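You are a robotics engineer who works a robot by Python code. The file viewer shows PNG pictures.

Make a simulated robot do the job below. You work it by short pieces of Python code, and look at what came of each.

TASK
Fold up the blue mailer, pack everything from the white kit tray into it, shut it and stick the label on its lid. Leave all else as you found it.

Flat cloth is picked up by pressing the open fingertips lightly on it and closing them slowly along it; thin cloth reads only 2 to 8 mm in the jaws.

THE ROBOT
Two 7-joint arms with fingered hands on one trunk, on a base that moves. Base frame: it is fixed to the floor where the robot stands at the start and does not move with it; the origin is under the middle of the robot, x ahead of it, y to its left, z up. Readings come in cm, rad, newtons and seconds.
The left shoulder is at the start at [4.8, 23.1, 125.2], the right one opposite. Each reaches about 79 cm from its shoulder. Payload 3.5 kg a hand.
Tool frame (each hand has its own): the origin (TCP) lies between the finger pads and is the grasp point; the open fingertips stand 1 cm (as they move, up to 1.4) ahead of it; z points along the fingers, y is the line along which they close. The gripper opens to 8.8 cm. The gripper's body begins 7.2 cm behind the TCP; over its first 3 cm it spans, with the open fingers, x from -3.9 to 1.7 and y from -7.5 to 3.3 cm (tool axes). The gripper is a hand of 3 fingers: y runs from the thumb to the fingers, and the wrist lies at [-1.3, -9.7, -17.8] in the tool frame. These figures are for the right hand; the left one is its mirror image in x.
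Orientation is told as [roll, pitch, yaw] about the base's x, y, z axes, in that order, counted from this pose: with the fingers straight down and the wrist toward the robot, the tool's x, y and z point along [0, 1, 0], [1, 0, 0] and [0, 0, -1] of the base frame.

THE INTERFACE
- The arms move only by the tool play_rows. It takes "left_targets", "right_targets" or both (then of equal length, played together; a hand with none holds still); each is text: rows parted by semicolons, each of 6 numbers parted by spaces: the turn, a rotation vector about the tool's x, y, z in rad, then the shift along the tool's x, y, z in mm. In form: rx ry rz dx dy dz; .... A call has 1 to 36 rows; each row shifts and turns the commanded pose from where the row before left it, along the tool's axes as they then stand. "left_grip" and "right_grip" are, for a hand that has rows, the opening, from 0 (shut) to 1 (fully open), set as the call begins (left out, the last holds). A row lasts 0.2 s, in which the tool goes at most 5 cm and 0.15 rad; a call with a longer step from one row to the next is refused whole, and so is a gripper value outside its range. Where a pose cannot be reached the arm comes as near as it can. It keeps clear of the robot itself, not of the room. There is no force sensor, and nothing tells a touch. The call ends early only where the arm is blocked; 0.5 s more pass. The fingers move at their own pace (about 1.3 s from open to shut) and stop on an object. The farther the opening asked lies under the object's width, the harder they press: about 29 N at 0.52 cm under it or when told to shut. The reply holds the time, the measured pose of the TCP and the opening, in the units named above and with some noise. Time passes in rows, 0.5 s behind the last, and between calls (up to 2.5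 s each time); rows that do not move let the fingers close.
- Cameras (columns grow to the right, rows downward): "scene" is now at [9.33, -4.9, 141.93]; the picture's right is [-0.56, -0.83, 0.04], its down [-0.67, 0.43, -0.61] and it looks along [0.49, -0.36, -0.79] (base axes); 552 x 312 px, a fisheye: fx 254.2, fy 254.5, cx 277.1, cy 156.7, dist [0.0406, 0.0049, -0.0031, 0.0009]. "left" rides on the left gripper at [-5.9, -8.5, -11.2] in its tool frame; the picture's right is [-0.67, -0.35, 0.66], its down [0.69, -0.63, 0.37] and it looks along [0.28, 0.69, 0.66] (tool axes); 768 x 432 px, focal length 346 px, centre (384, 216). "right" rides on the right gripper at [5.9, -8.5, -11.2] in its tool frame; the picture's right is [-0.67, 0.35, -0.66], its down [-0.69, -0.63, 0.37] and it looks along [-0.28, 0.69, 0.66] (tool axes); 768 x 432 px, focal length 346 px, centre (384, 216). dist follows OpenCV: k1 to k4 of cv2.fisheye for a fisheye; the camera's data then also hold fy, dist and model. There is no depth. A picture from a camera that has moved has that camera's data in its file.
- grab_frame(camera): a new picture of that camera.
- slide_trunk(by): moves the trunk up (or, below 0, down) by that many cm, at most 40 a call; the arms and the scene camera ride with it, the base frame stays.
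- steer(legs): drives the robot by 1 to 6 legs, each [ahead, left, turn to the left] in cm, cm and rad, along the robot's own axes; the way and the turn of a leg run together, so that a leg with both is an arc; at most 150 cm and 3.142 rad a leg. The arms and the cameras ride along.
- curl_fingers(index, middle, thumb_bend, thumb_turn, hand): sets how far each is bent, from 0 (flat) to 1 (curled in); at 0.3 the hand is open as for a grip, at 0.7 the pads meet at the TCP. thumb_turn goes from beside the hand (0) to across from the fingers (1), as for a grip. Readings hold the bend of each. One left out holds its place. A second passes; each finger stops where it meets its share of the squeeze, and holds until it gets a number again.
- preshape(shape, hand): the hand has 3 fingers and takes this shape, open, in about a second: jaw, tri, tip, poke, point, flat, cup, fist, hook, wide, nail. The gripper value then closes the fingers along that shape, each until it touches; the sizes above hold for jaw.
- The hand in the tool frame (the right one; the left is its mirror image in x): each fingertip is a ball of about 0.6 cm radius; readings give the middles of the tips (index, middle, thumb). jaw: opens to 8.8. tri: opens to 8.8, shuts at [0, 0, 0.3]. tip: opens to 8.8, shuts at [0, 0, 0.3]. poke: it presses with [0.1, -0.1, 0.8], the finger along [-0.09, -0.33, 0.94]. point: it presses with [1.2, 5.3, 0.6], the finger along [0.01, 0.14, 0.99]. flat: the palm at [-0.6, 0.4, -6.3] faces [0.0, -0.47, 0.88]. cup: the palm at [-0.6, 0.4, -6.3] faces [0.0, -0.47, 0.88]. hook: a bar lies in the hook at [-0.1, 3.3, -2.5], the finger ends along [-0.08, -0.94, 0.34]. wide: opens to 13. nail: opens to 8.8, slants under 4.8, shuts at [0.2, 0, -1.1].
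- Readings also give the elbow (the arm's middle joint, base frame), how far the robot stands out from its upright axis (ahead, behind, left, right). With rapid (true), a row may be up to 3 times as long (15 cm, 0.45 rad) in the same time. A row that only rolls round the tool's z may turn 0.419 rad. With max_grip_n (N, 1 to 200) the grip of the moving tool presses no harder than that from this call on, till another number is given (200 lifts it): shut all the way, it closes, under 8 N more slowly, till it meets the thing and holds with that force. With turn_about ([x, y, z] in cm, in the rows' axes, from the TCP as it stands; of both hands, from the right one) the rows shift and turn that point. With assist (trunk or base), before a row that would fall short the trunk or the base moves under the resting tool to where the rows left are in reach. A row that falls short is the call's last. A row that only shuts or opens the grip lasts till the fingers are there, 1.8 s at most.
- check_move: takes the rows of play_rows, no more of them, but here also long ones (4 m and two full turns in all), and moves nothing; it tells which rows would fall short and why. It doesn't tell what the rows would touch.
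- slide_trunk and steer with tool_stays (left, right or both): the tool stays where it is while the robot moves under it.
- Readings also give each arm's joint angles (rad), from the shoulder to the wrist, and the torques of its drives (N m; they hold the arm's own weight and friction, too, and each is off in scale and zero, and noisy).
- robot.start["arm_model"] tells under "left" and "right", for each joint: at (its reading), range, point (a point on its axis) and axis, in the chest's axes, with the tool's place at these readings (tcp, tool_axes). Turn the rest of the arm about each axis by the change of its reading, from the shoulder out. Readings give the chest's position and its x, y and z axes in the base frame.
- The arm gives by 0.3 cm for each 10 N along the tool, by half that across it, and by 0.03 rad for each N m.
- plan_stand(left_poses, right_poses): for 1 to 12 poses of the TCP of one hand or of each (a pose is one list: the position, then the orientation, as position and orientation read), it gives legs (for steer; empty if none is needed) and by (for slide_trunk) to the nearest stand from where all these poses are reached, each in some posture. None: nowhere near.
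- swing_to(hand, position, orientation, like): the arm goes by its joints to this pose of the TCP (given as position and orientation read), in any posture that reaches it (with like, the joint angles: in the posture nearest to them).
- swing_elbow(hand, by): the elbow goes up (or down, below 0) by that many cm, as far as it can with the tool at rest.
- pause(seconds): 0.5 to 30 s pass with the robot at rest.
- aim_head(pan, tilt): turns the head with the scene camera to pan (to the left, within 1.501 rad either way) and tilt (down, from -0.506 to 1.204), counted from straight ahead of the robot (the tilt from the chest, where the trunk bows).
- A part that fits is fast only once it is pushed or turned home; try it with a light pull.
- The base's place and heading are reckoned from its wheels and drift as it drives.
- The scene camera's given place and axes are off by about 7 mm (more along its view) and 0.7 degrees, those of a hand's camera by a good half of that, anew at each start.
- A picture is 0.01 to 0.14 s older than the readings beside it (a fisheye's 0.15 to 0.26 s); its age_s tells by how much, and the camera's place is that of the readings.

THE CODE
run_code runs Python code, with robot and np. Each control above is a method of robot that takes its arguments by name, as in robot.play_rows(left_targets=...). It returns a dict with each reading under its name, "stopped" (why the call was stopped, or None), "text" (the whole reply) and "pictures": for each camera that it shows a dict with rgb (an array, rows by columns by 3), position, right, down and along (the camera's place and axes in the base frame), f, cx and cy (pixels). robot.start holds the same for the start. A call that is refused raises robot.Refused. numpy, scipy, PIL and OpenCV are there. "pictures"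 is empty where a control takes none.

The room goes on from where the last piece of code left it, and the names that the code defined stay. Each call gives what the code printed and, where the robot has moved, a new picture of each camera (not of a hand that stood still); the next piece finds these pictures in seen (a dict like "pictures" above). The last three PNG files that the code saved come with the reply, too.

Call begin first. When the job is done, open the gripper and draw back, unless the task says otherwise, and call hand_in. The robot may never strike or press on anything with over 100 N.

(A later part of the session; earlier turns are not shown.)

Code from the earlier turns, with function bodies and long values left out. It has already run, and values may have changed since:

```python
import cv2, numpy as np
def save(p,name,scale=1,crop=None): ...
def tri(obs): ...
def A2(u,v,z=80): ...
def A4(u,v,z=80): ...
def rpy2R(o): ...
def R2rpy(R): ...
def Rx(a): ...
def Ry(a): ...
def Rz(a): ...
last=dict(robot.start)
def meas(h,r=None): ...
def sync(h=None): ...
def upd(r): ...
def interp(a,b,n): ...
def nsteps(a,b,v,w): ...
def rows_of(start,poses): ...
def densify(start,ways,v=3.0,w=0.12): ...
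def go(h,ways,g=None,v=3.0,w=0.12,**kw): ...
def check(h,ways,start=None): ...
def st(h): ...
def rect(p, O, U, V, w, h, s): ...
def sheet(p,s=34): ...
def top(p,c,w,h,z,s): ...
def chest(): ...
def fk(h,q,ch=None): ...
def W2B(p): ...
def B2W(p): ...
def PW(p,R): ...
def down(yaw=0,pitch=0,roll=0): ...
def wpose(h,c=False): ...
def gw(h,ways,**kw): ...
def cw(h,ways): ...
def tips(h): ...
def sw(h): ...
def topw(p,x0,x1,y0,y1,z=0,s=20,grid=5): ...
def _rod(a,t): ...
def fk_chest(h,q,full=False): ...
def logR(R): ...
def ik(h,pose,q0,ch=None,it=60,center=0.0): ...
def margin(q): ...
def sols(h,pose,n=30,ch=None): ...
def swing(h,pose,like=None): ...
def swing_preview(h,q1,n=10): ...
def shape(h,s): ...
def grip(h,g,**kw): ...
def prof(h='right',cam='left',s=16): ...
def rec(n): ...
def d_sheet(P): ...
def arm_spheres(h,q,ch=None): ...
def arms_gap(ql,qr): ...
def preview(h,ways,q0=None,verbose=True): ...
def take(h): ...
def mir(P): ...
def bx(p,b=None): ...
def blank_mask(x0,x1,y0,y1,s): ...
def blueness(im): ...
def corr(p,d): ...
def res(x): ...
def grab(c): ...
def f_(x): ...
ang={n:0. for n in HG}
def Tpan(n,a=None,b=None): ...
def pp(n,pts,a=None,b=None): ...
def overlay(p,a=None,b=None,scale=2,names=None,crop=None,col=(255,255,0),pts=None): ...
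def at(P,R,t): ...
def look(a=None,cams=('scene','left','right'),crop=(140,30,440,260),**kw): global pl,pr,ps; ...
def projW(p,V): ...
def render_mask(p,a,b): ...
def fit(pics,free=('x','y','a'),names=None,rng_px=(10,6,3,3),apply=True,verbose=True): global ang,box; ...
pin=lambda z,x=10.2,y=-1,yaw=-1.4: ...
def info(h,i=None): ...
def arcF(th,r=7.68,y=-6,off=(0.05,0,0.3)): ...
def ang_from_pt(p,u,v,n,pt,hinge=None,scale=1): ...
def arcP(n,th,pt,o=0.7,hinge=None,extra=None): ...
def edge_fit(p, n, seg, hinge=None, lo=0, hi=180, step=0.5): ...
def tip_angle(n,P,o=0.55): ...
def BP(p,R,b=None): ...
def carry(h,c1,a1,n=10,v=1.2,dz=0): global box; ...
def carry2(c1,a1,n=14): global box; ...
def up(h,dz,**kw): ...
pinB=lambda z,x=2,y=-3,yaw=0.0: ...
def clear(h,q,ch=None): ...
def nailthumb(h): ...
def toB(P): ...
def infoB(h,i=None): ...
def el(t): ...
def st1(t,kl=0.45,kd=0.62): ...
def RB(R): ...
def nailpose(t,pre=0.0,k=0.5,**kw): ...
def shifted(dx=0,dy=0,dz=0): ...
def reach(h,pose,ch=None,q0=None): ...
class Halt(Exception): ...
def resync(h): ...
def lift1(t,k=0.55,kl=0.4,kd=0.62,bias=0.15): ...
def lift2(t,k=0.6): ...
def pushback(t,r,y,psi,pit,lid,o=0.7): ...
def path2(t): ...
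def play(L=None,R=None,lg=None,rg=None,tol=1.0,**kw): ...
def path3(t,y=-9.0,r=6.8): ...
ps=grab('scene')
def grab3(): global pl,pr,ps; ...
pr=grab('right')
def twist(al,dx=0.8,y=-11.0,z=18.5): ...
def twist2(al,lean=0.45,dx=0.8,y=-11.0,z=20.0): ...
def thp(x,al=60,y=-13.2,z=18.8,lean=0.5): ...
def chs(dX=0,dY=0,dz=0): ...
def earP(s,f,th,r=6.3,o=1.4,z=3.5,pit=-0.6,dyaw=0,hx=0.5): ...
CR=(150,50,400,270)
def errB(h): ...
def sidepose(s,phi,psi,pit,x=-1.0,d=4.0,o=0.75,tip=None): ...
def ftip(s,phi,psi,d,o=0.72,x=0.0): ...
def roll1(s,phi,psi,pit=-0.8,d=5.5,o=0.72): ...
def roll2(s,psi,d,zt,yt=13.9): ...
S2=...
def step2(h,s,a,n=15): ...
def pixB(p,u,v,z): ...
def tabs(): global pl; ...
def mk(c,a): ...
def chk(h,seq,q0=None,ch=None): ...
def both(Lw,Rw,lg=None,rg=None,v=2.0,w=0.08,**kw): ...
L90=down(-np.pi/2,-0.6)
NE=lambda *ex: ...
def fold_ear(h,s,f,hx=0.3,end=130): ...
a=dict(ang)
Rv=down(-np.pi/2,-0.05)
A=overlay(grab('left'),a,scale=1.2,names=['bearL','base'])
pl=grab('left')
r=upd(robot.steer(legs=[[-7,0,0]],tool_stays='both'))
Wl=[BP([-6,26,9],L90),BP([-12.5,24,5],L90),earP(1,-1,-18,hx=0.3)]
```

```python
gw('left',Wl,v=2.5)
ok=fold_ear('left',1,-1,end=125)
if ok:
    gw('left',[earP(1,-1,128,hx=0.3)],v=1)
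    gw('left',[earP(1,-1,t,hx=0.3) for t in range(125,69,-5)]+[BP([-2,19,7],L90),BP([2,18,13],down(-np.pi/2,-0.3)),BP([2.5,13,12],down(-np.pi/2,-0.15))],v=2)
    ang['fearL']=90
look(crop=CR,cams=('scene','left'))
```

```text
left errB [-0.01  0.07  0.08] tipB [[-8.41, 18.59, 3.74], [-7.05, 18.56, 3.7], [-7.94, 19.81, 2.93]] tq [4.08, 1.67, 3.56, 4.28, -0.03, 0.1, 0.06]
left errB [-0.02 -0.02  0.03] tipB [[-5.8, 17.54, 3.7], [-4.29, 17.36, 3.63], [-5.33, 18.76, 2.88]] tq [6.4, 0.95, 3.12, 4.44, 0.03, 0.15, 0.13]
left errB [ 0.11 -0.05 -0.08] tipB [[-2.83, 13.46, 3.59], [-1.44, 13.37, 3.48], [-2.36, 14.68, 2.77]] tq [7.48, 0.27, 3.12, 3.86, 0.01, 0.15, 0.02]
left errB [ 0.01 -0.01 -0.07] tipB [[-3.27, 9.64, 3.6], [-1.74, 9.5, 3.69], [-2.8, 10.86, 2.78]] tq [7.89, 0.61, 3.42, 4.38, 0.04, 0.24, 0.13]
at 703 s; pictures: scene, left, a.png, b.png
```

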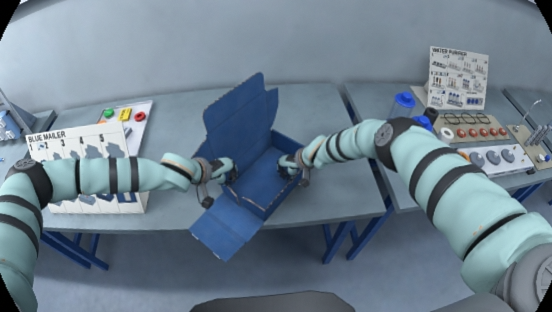

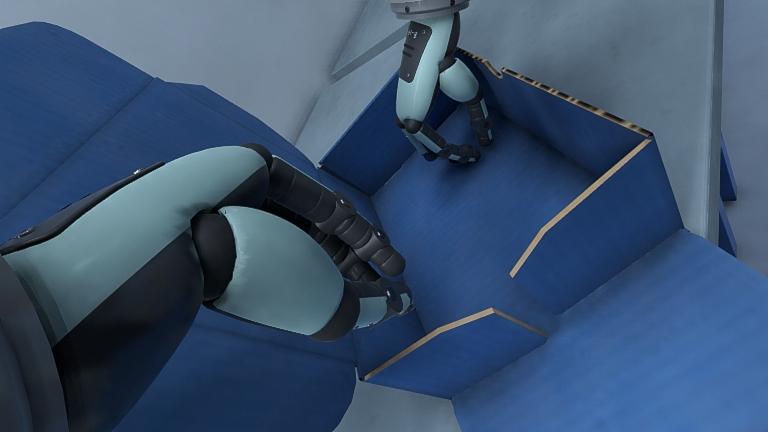

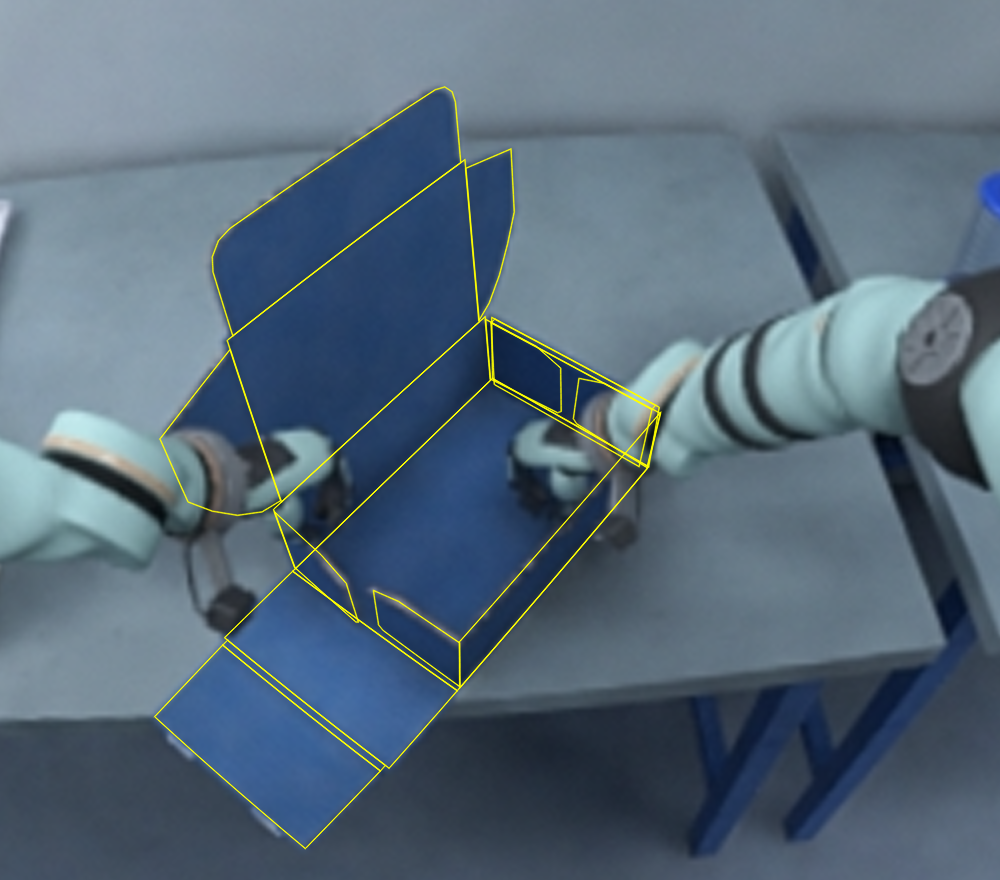

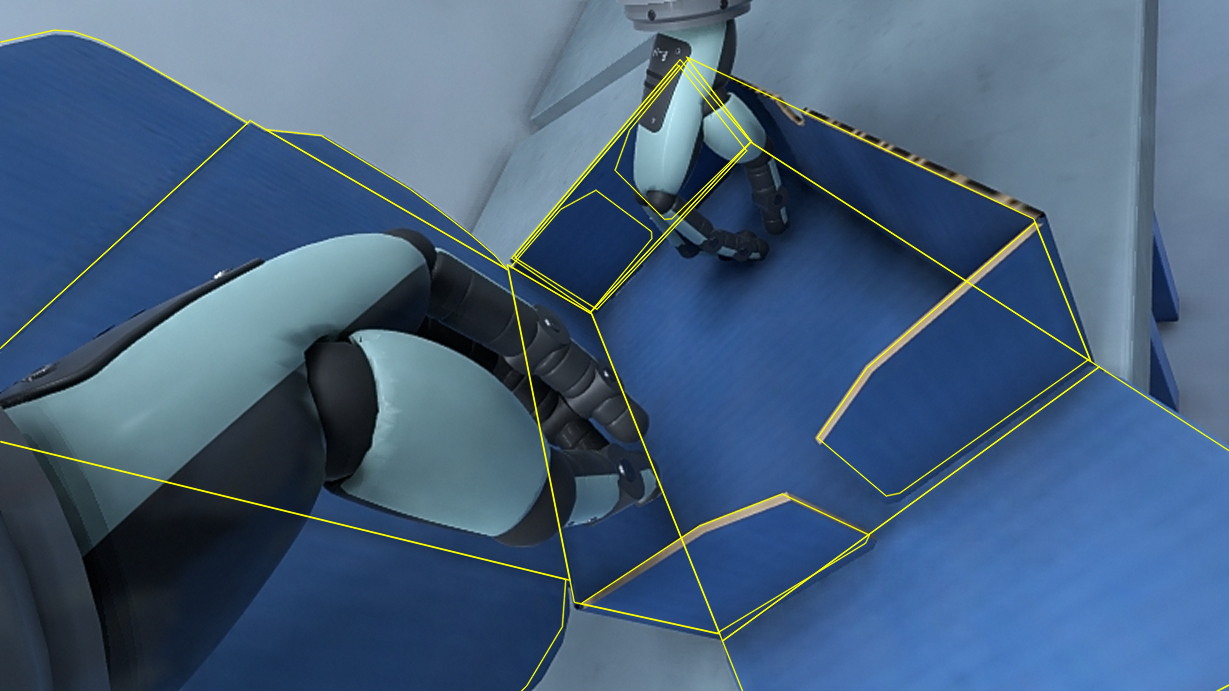

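```python
Wa=[BP([0,22,13],down(-np.pi/2,-0.5)),BP([-1,30,11],down(-np.pi/2,-0.8)),BP([-1,36,6],down(-np.pi/2,-1.2))]
preview('left',Wa); gw('left',Wa,g=0.5,v=3)
jT=np.array(last['left_fingertips'][2]); print(last['left_fingertips'])
p,R=sidepose(1,0,0,-1.3,o=2.6,tip=jT)
Wb=[(p-R[:,2]*7+np.array([0,0,-0.7]),R),(p,R)]
Wc=[sidepose(1,f,f/3,-1.3+1.6*(f*4/3)/140,tip=jT) for f in range(0,91,10)]+[sidepose(1,90,50,0.3,tip=jT)]
preview('left',Wb+Wc); print(cw('left',Wb+Wc))
gw('left',Wb[:1],v=2); gw('left',Wb[1:],v=1.5); infoB('left')
gw('left',Wc[:7],v=1.5,w=0.08); infoB('left')
ang.update(outerL=60,spineL=10,innerL=10)
look(crop=CR,cams=('scene','left'))
```

```text
left preview {'sheet': 23.3, 'table': 16.4, 'jars': 58.0, 'wall': 64.3} gap 16.5 ikerr 0.02 margin 0.52 q [-0.33  0.34 -0.17  1.35 -0.87  1.33  0.3 ]
[[-0.51, 2.83, 0.36], [0.96, 2.83, 0.29], [-0.02, -2.9, 0.31]]
left preview {'sheet': 19.8, 'table': 6.5, 'jars': 47.5, 'wall': 57.0} gap 6.2 ikerr 0.02 margin 0.35 q [ 1.6   0.27 -2.12  1.11  2.03 -0.58  0.48]
every row is in reach
left fingertips at the last pose, as now bent (base frame): [[64.0, -42.0, 90.1], [64.7, -40.7, 90.1], [59.3, -39.1, 91.8]]
left errB [0.14 0.27 0.02] tipB [[-1.35, 24.12, 3.15], [0.12, 24.19, 3.17], [-0.86, 25.69, -2.36]] tq [5.12, 0.65, 0.37, 2.67, 0.16, 0.3, 0.01]
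left errB [-0.03  0.06  0.04] tipB [[-1.53, 13.34, 13.42], [-0.06, 13.36, 13.48], [-0.98, 18.45, 11.3]] tq [9.8, 3.11, 6.08, 3.03, -0.19, 0.2, 0.0]
at 711 s; pictures: scene, left, a.png, b.png
```

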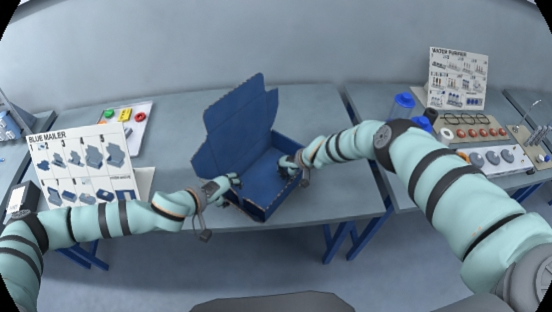

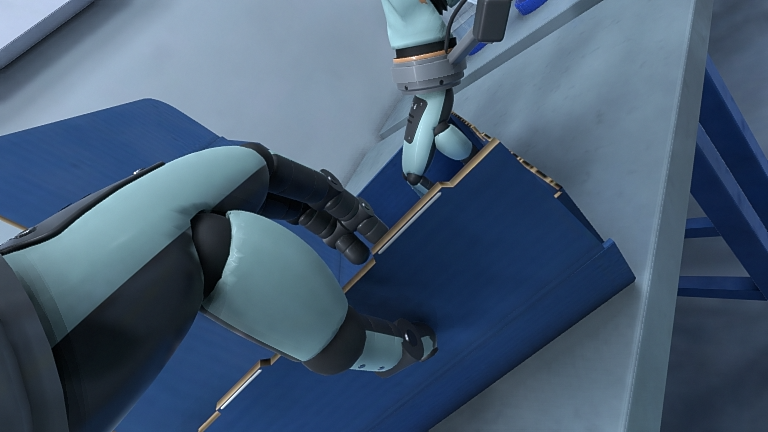

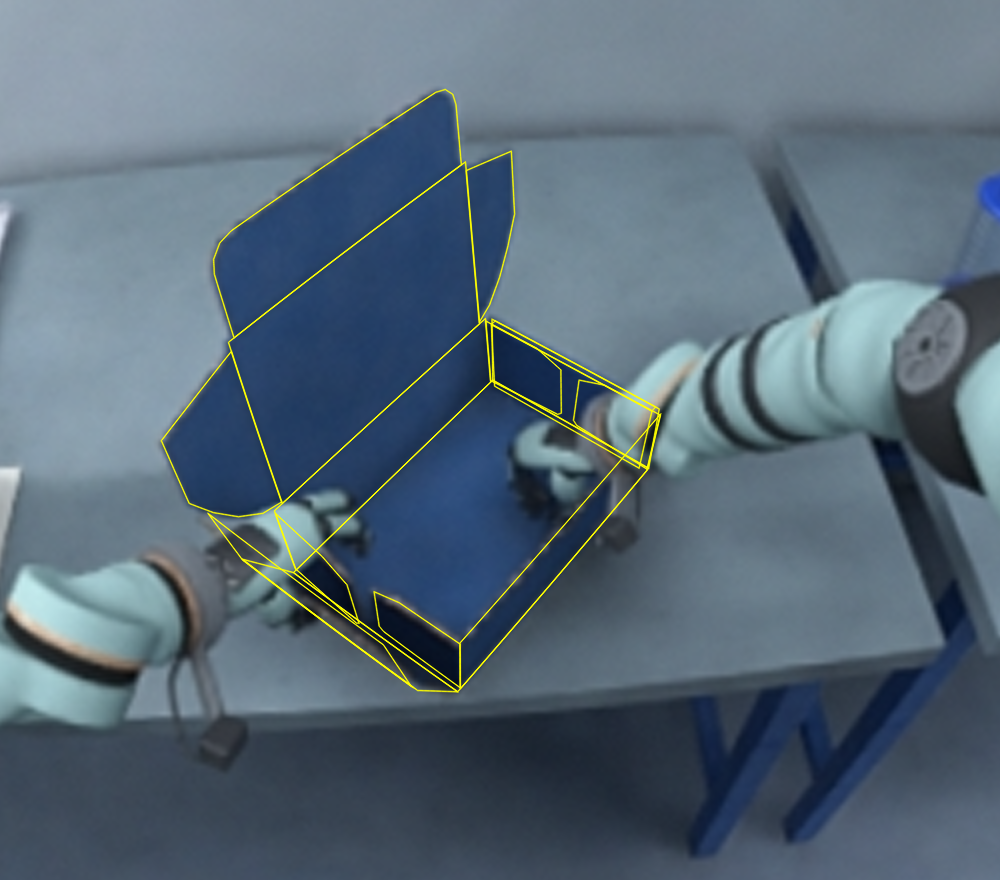

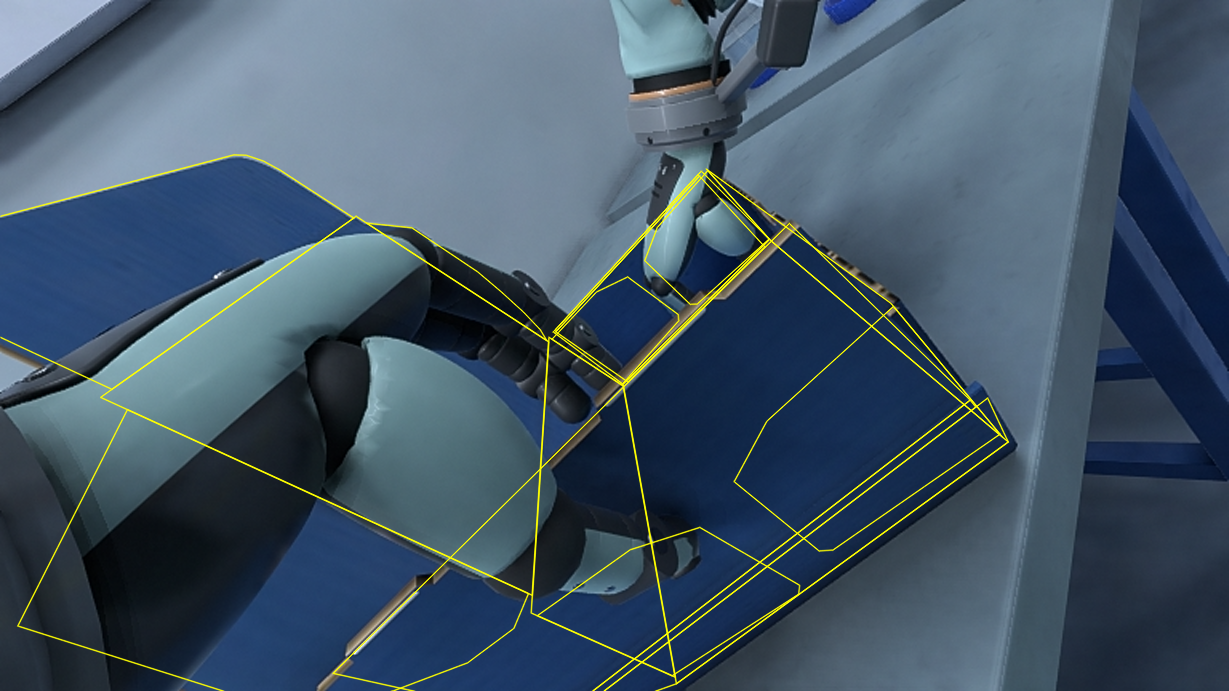

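```python
gw('left',Wc[7:]+[sidepose(1,90,65,0.45,tip=jT)],v=1.2,w=0.08); infoB('left')
ang.update(outerL=89,spineL=32,innerL=32,bearL=89)
look(crop=CR,cams=()); save(overlay(pl,scale=1.6),'d.png')
gw('left',[sidepose(1,90,40,0.2,tip=jT),sidepose(1,75,28,-0.15,tip=jT),sidepose(1,58,20,-0.45,tip=jT),sidepose(1,50,14,-0.6,o=1.8,tip=jT)],v=2,w=0.1)
p,R=wpose('left',1); gw('left',[(p+np.array([0,0,6])-R[:,2]*2,R)],v=2)
ang.update(outerL=57,spineL=11,innerL=11)
gw('left',[BP([0,29,17],down(-np.pi/2,-0.8))],g=1.0,v=3)
look(crop=CR,cams=('scene','left')); print(last['left_fingertips'])
```

```text
left errB [0.15 0.03 0.05] tipB [[-1.34, 4.39, 8.33], [0.13, 4.37, 8.38], [-0.88, 9.27, 10.94]] tq [13.7, 2.43, 4.21, -0.89, -0.13, 0.43, 0.02]
[[-0.5, 4.88, 0.33], [0.94, 5.06, 0.48], [-0.08, -5.0, 0.03]]
at 720 s; pictures: scene, left, d.png, a.png, b.png
```

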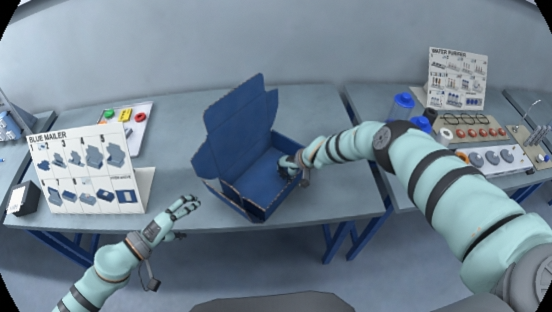

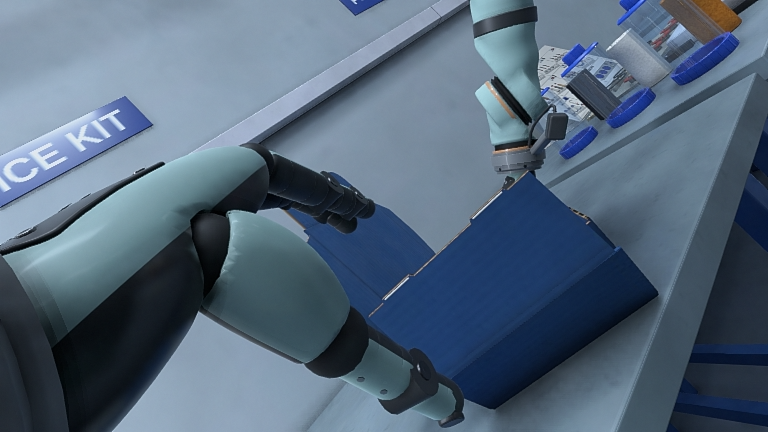

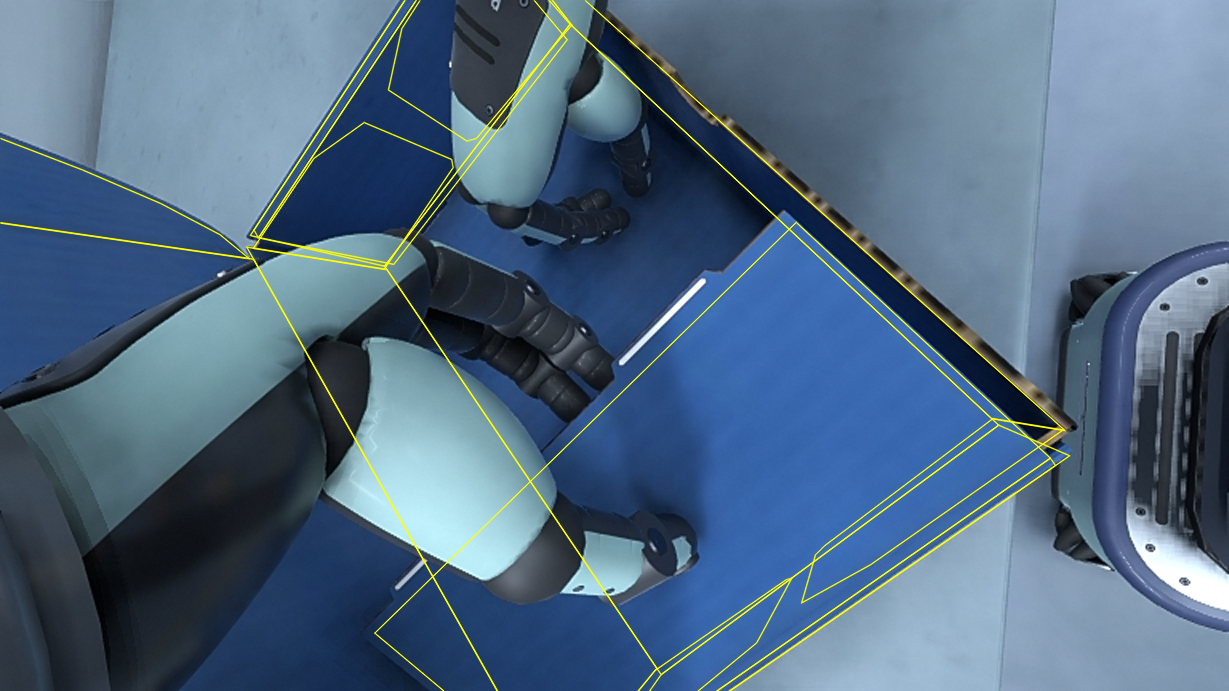

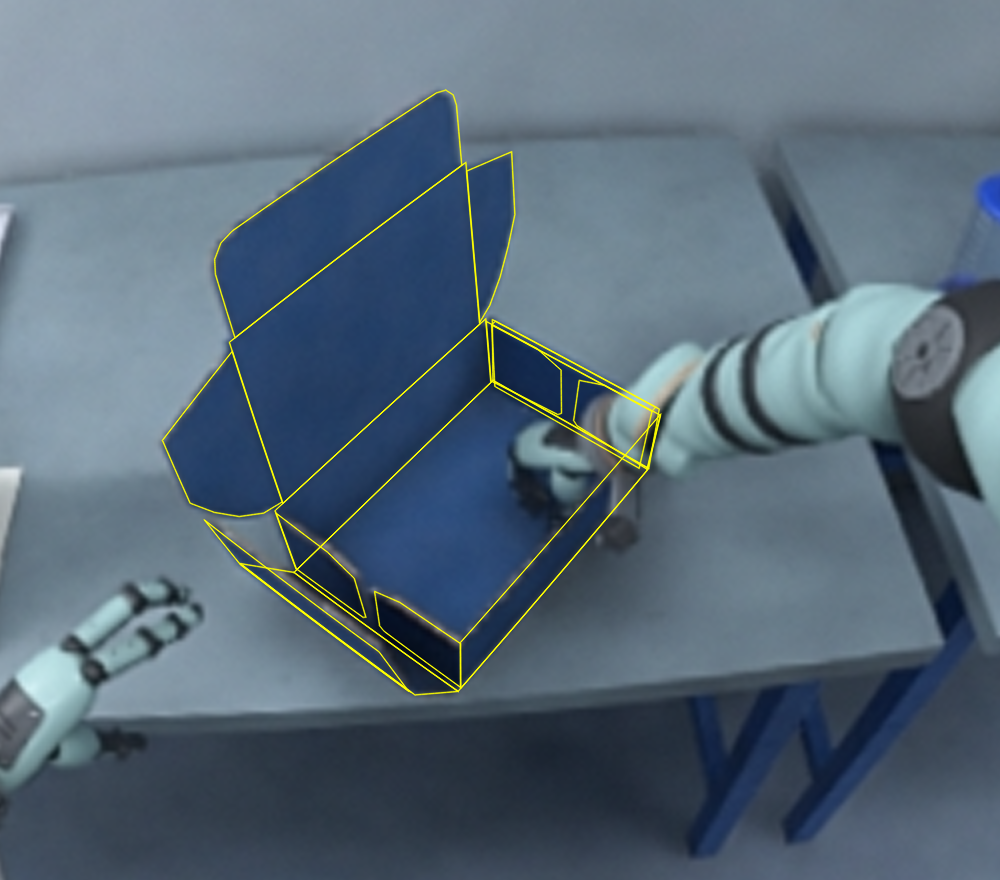

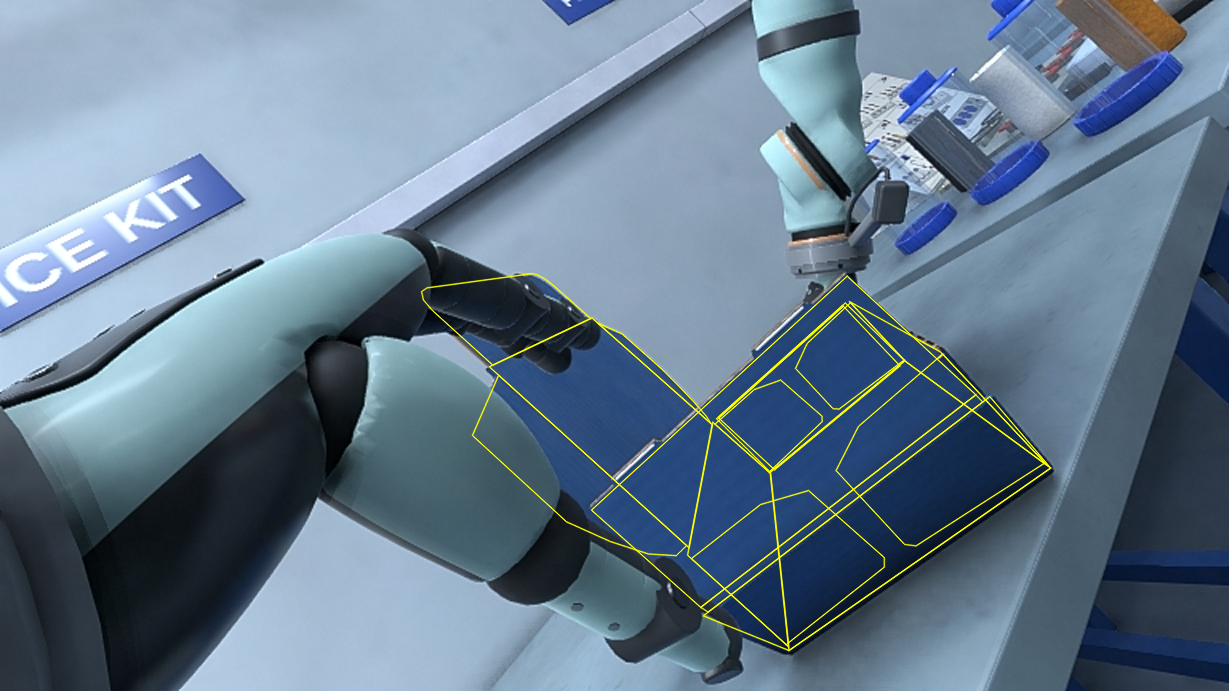

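```python
Wd=[roll1(1,57,22,o=3.0),roll1(1,57,22)]+[roll1(1,f,p) for f,p in ((65,28),(75,35),(85,42),(90,50),(90,60),(90,70),(90,80))]+[roll1(1,90,90,pit=-0.76)]
preview('left',Wd+[roll2(1,*a)[0] for a in S2])
gw('left',Wd[:1],v=2.5); gw('left',Wd[1:],v=1.2); infoB('left'); infoB('right')
for a in S2[:5]:
    step2('left',1,a)
    if np.linalg.norm(errB('left'))>0.7: print('high'); break
ang.update(outerL=89,spineL=70,innerL=70)
look(crop=CR)
```

```text
left preview {'sheet': 19.9, 'table': 7.6, 'jars': 52.5, 'wall': 60.8} gap 9.6 ikerr 0.02 margin 0.12 q [ 1.58  0.25 -2.44  1.28  0.63 -0.14  1.78]
left errB [0.17 0.06 0.12] tipB [[-0.49, 7.39, 9.27], [0.96, 7.18, 9.33], [-0.11, 14.67, 2.53]] tq [6.66, 0.63, 1.24, 3.57, 0.0, -0.13, 0.05]
right errB [-0.05  0.12  0.64] tipB [[-3.88, -2.89, 1.04], [-3.83, -4.24, 0.99], [-5.48, -3.4, 1.06]] tq [9.46, 3.81, 0.06, -1.19, -0.29, -0.39, -0.09]
left errB [0.08 0.01 0.16] tipB [[-0.46, 7.13, 8.18], [1.0, 7.01, 8.41], [0.07, 13.69, 2.85]] tq [7.65, 1.06, 2.33, 4.08, 0.03, -0.14, 0.04]
   g 0.84 w 8.01 [0.36, 0.33, 0.33, 0.98]
left errB [0.16 0.05 0.35] tipB [[-0.4, 7.19, 7.64], [1.1, 6.88, 7.86], [0.15, 13.86, 3.16]] tq [8.01, 2.23, 4.28, 2.27, -0.1, -0.13, 0.06]
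   g 0.75 w 7.79 [0.37, 0.33, 0.36, 0.98]
left errB [ 0.15 -0.01  0.23] tipB [[-0.33, 7.25, 6.61], [0.94, 6.92, 6.85], [0.11, 13.8, 3.2]] tq [9.39, 2.36, 4.27, 1.65, -0.14, -0.09, 0.08]
   g 0.65 w 7.05 [0.4, 0.36, 0.39, 0.99]
left errB [ 0.12 -0.02  0.26] tipB [[-0.35, 7.9, 5.81], [1.1, 7.54, 5.89], [0.15, 13.82, 3.54]] tq [10.17, 2.27, 4.37, 1.51, -0.11, 0.08, -0.03]
   g 0.56 w 5.66 [0.44, 0.42, 0.45, 0.99]
left errB [ 0.02 -0.    0.15] tipB [[-0.48, 8.61, 5.01], [0.88, 8.68, 5.06], [-0.1, 13.78, 3.77]] tq [11.41, 2.21, 5.11, 0.65, -0.23, -0.05, 0.0]
   g 0.46 w 4.15 [0.5, 0.49, 0.53, 1.0]
at 734 s; pictures: scene, left, a.png, b.png, c.png
```

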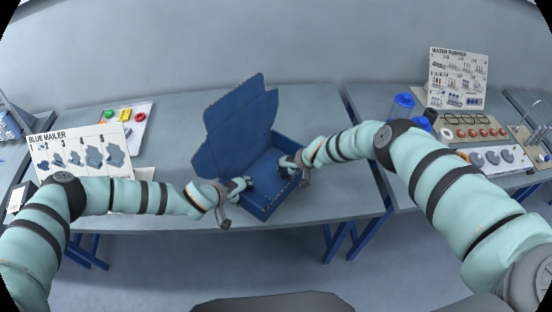

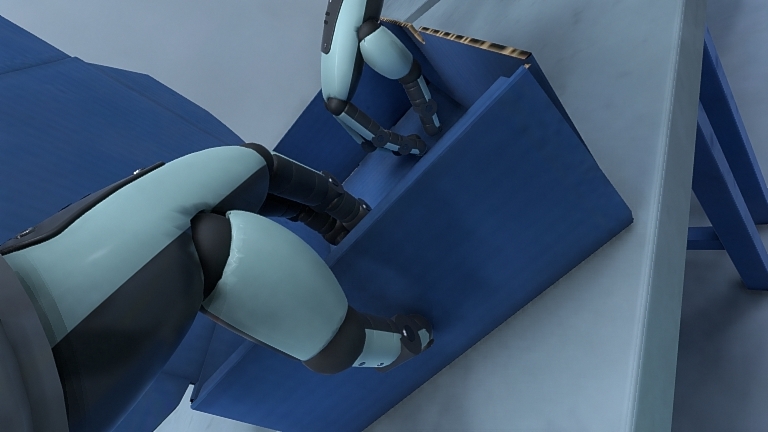

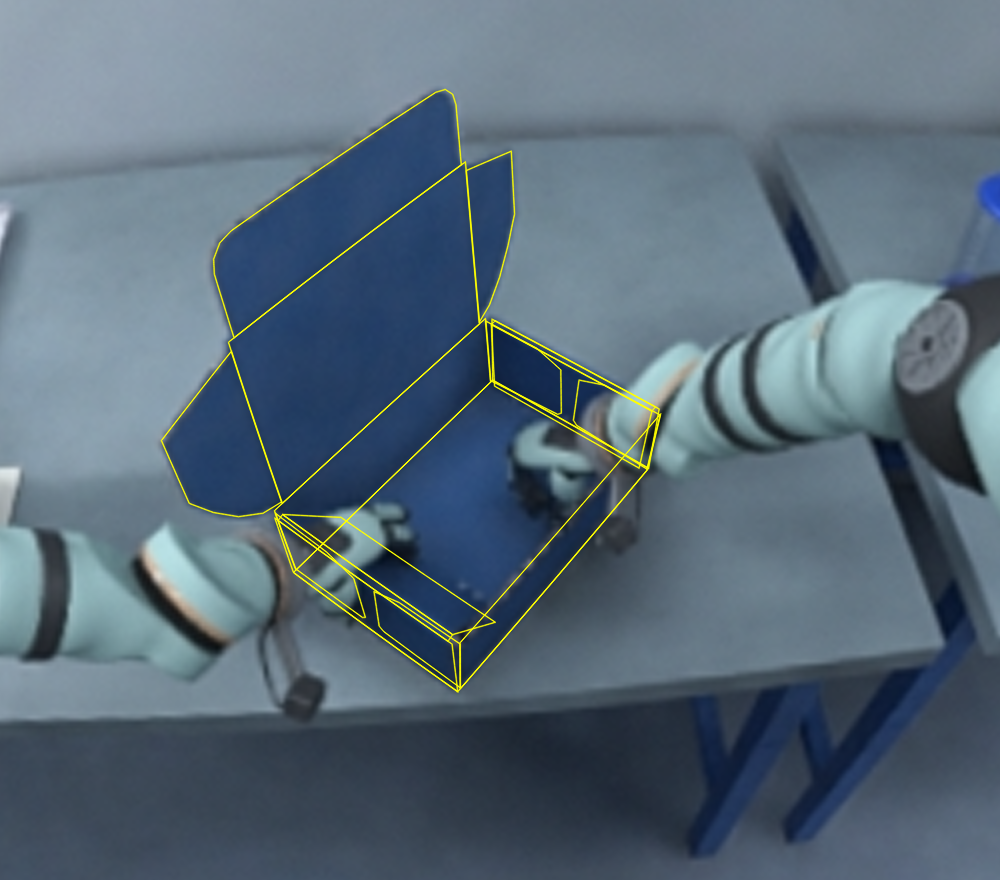

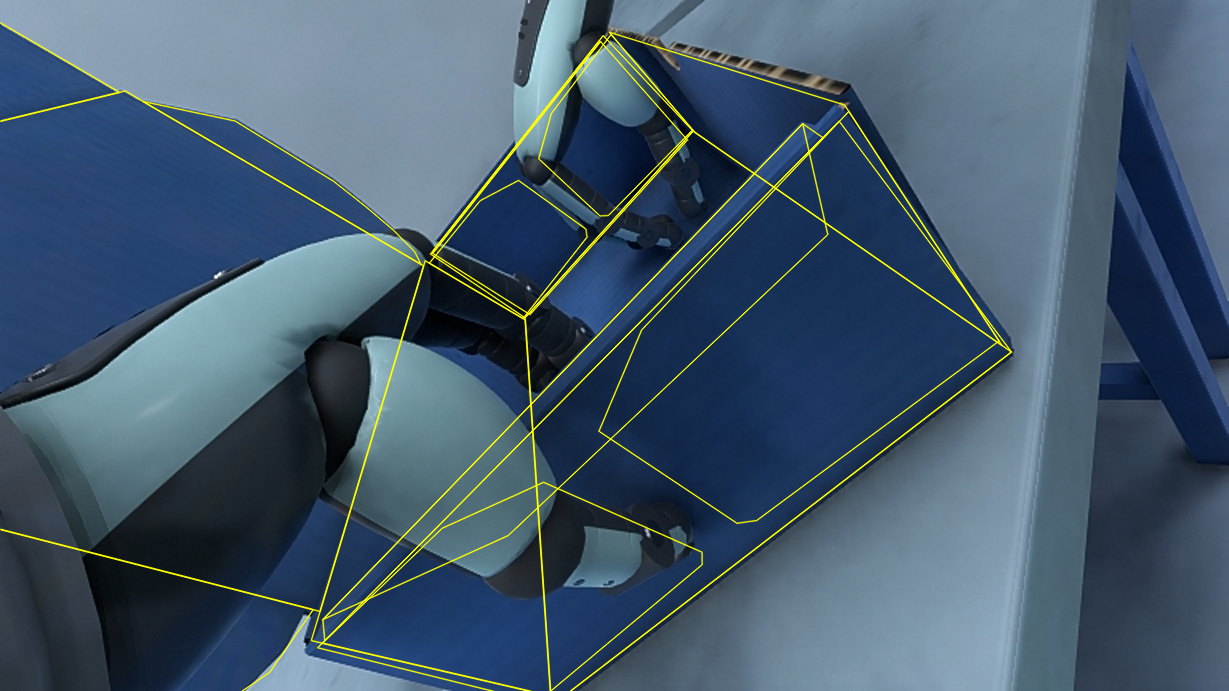

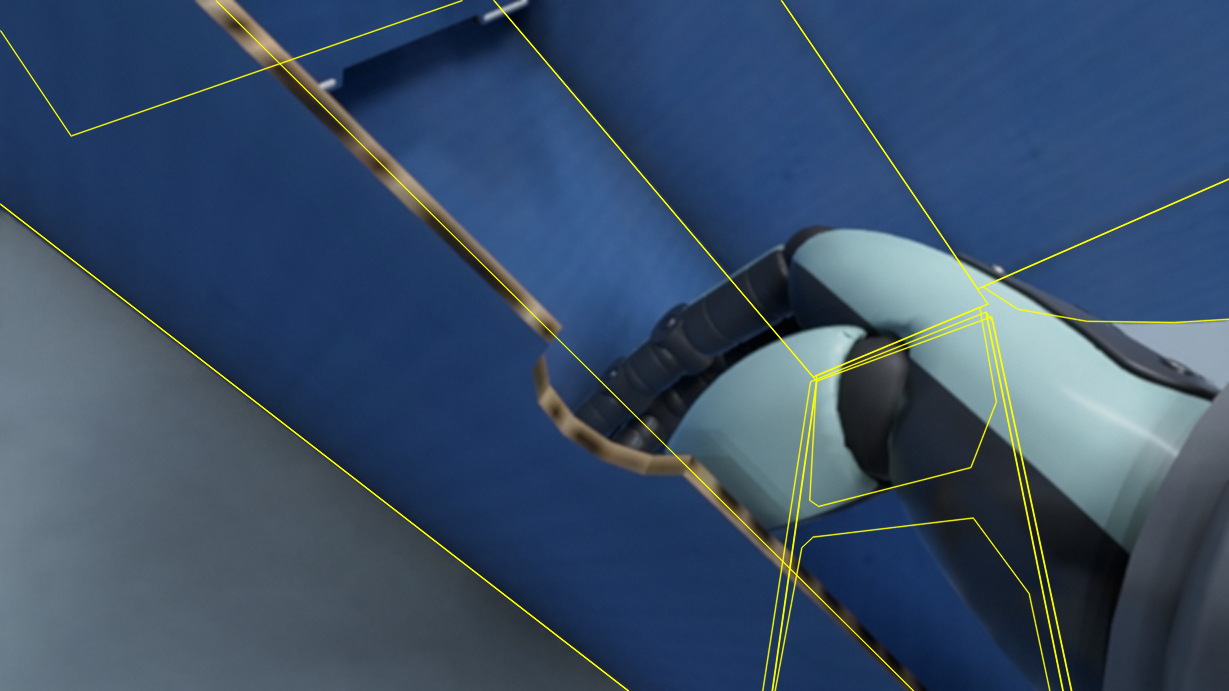

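```python
for a in S2[5:7]: step2('left',1,a,n=20)
Rp=down(-np.pi/2,-0.1)
gw('left',[BP([0,12.0,4.0],down(-np.pi/2,0))],v=0.6)
grip('left',0.34,max_grip_n=200); infoB('left')
up('right',2.5,v=1)
for z in (3.4,2.9,2.5):
    gw('left',[BP([0,12.0,z],Rp)],v=0.5); infoB('left')
    if errB('left')[2]>0.35: break
gw('left',[BP([0,12.1,z],Rp)],g=0.0,v=0.5); grip('left',0.0); infoB('left'); print(last['left_gripper_width'],last['left_bend'])
ang.update(outerL=90,spineL=90,innerL=90)
Wr=[BP([-2,-5,6],down(0,0)),BP([-2,-4,9],down(0.3,0.0))]
preview('right',Wr)
look(crop=CR)
```

```text
left errB [0.08 0.18 0.08] tipB [[-0.45, 9.6, 4.45], [1.01, 9.44, 4.48], [0.04, 13.87, 3.86]] tq [12.37, 2.78, 4.52, 0.97, -0.11, -0.14, 0.02]
   g 0.36 w 3.38 [0.55, 0.53, 0.57, 1.0]
left errB [ 0.11  0.21 -0.07] tipB [[-0.35, 10.81, 3.92], [1.09, 10.76, 3.96], [0.08, 13.67, 3.94]] tq [13.36, 2.25, 5.47, -0.47, -0.18, -0.11, 0.14]
   g 0.27 w 2.2 [0.62, 0.62, 0.62, 1.0]
left errB [ 0.05 -0.03 -0.13] tipB [[-0.44, 9.87, 3.55], [1.0, 9.91, 3.57], [0.0, 13.97, 3.63]] tq [11.15, 2.59, 3.62, 0.35, -0.04, -0.05, 0.05]
left errB [0.1  0.15 0.05] tipB [[-0.56, 10.12, 3.34], [0.94, 10.2, 3.33], [0.11, 14.11, 3.05]] tq [12.33, 2.12, 4.11, 0.72, 0.1, -0.02, 0.09]
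left errB [ 0.14 -0.02 -0.03] tipB [[-0.36, 9.9, 2.84], [0.99, 9.94, 2.79], [0.02, 13.96, 2.52]] tq [11.36, 2.15, 4.18, 0.76, -0.09, -0.05, 0.07]
left errB [ 0.17 -0.01  0.11] tipB [[-0.34, 9.95, 2.7], [1.03, 9.96, 2.53], [0.05, 13.98, 2.26]] tq [11.11, 1.9, 4.51, 0.08, -0.05, -0.09, 0.04]
left errB [0.08 0.02 0.15] tipB [[-0.21, 10.74, 2.67], [1.05, 10.67, 2.6], [0.13, 13.09, 2.44]] tq [12.23, 2.19, 5.08, 0.56, -0.15, -0.04, 0.06]
1.79 [0.65, 0.64, 0.63, 1.0]
right preview {'sheet': 42.2, 'table': 9.4, 'jars': 29.1, 'wall': 50.1} gap 11.5 ikerr 0.0 margin 0.03 q [ 1.5   0.29 -2.53  0.76  0.44  0.62  1.29]
at 746 s; pictures: scene, right, left, a.png, b.png, c.png
```

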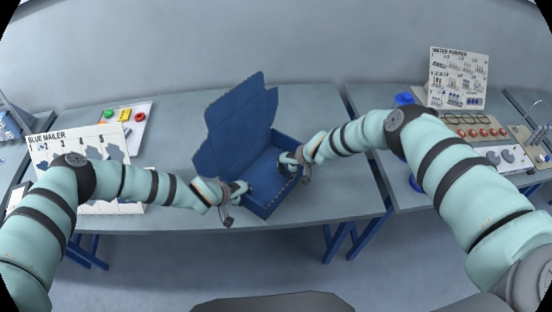

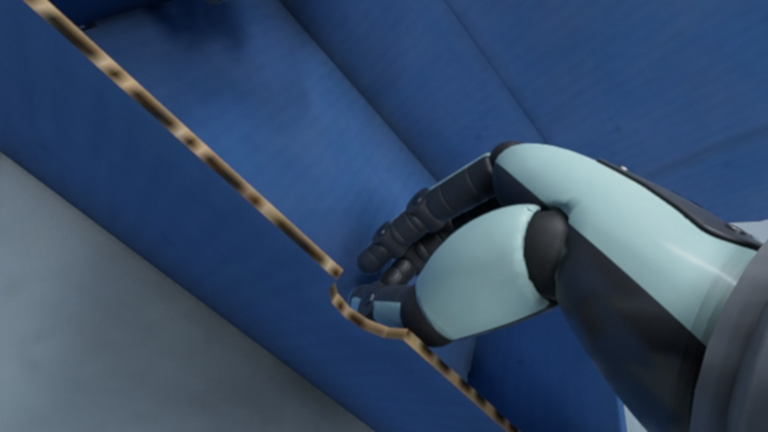

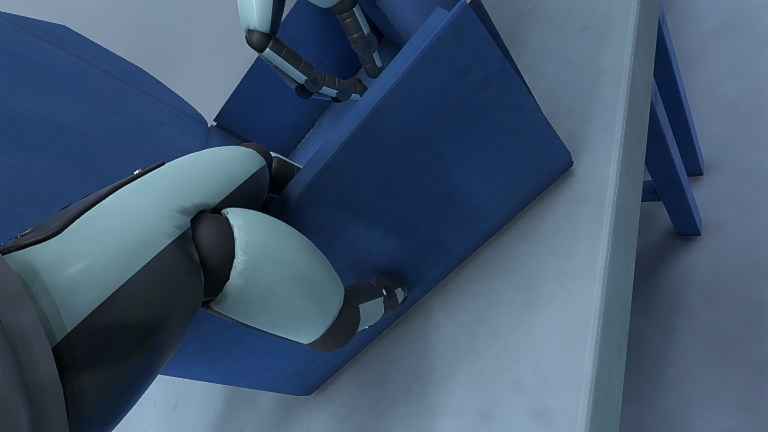

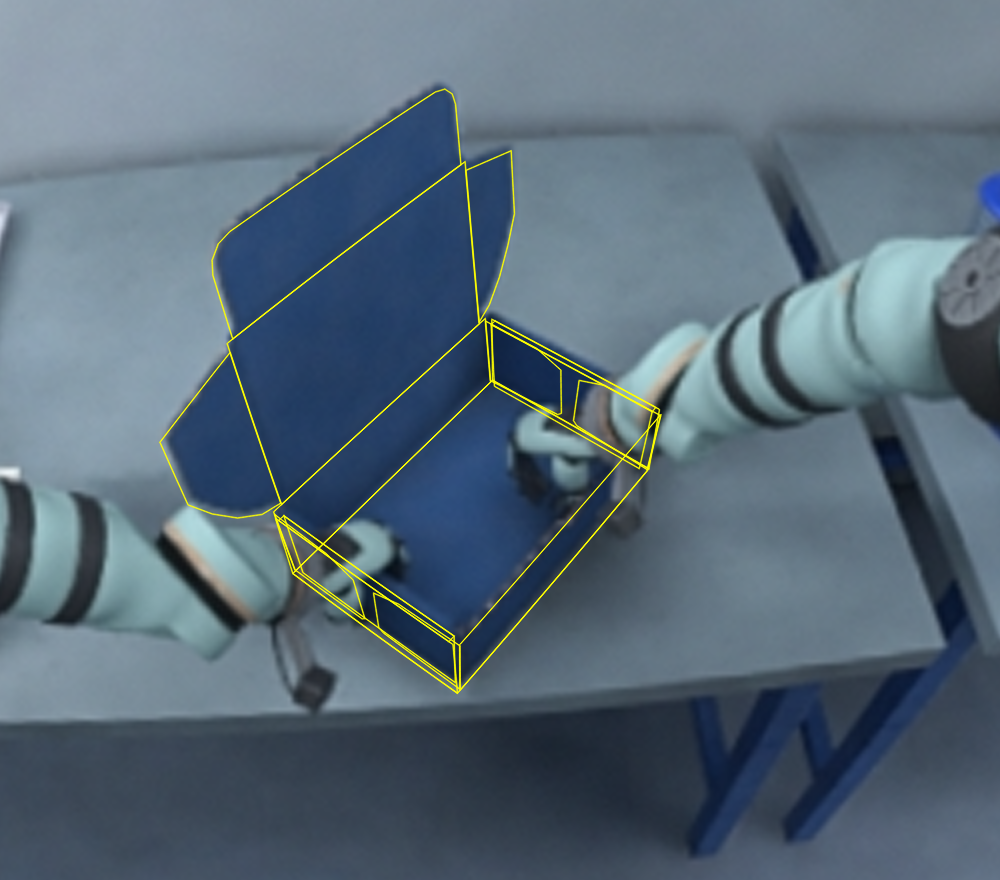

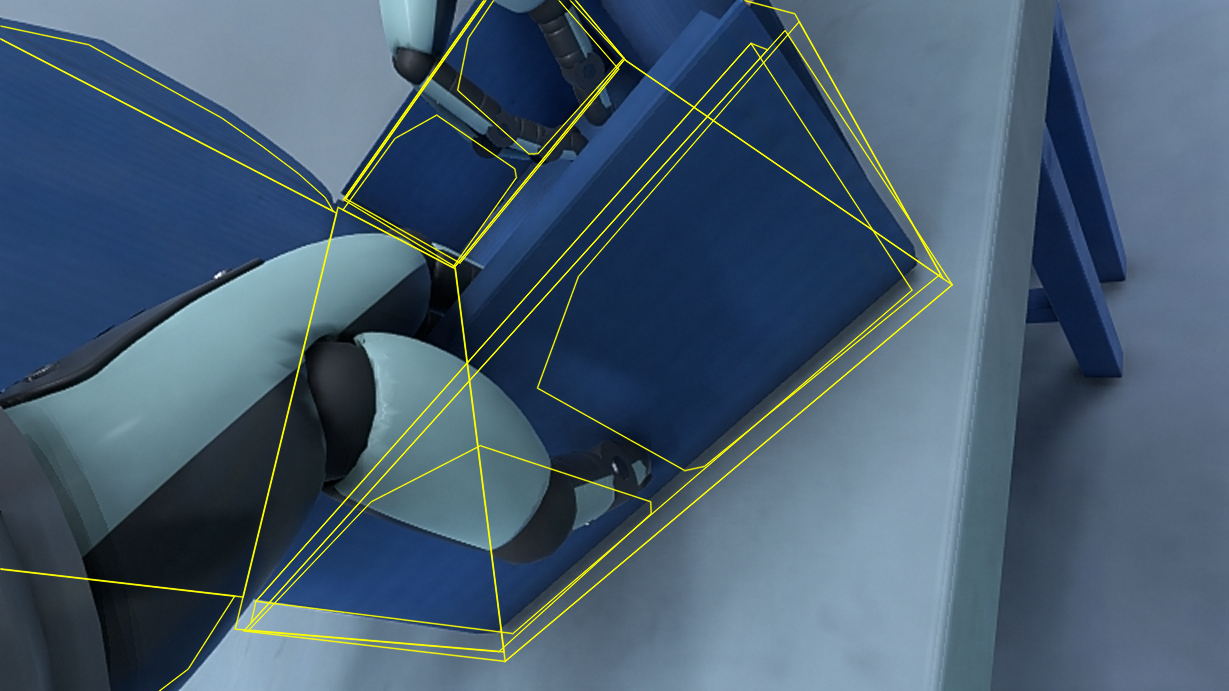

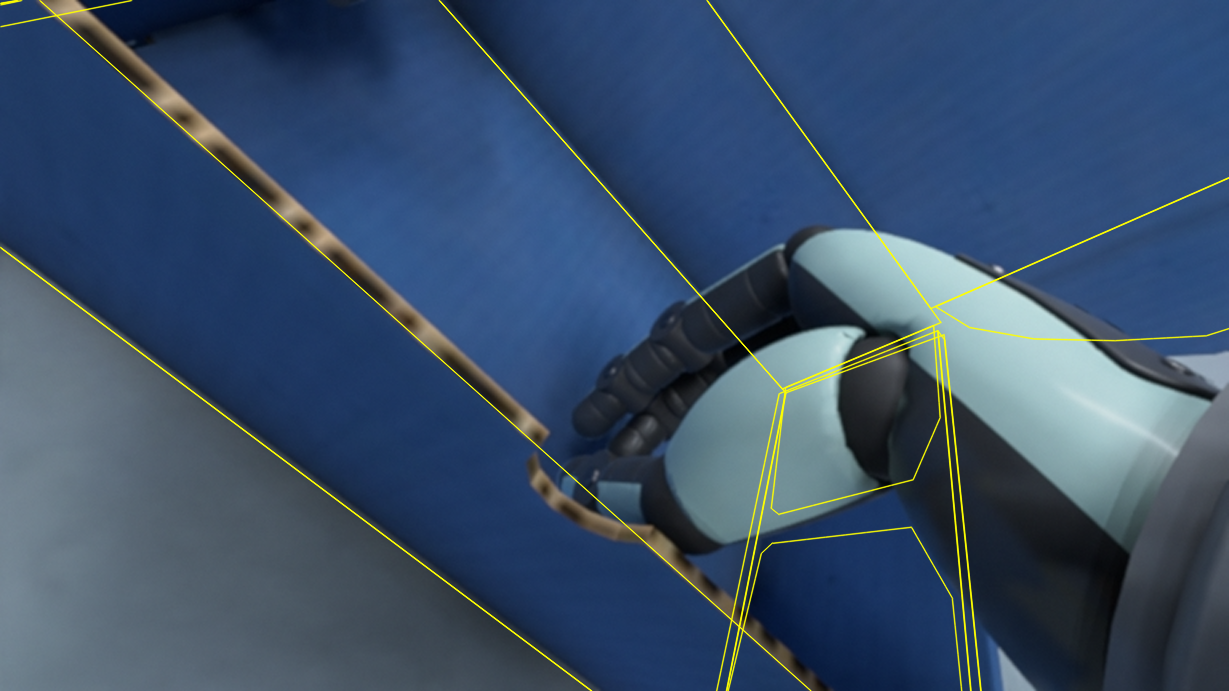

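```python
Wr=[BP([-2.5,-5,5],down(0,0)),BP([-2,-4,6],down(0.3,0.0))]
gw('right',Wr,v=2,w=0.1); infoB('left'); print(last['left_gripper_width'],last['left_bend'])
def tabsR():
    global pr
    pr=grab('right'); return cv2.resize(pr['rgb'][0:150,0:380],None,fx=3.6,fy=3.6,interpolation=cv2.INTER_CUBIC)
save(tabsR(),'d.png')
```

```text
left errB [0.1  0.01 0.14] tipB [[-0.29, 11.04, 2.48], [1.04, 11.04, 2.49], [0.22, 12.6, 2.58]] tq [12.21, 2.58, 5.34, 0.31, -0.1, -0.08, 0.07]
1.23 [0.69, 0.67, 0.66, 1.0]
at 748 s; pictures: scene, right, d.png
```

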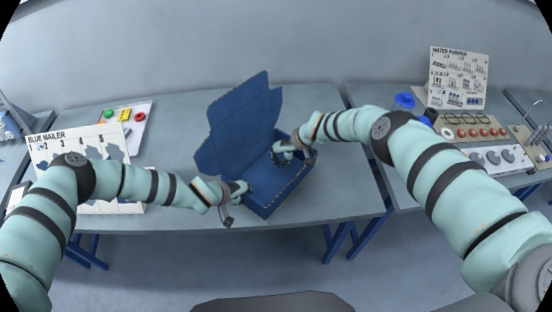

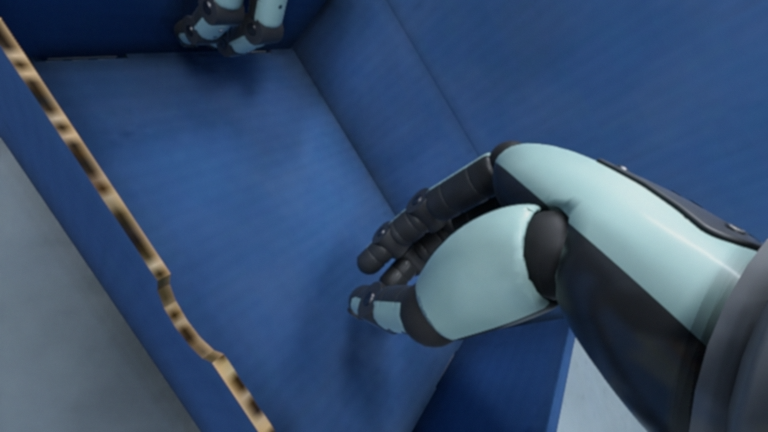

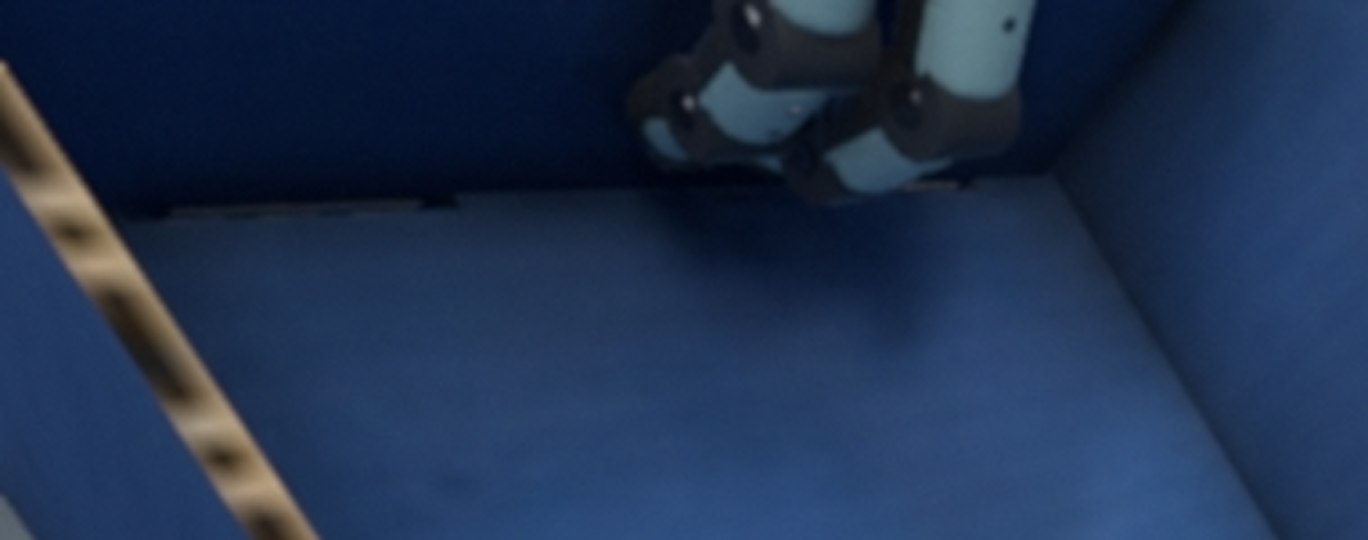

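```python
upd(robot.pause(seconds=1)); print(last['left_gripper_width'])
grip('left',0.4); up('left',10,v=2)
A=tabsR()
look(crop=CR,cams=())
fit([ps,pl,pr],free=('x','y','a'),names=NE('bearL','fearL','innerL'),rng_px=(14,10,6,3,3))
look(crop=CR,cams=('scene','left')); save(A,'d.png')
```

```text
1.13
fit [15.85 -8.91] 0.8006 {} n 421 med 0.55
at 752 s; pictures: scene, left, a.png, b.png, d.png
```

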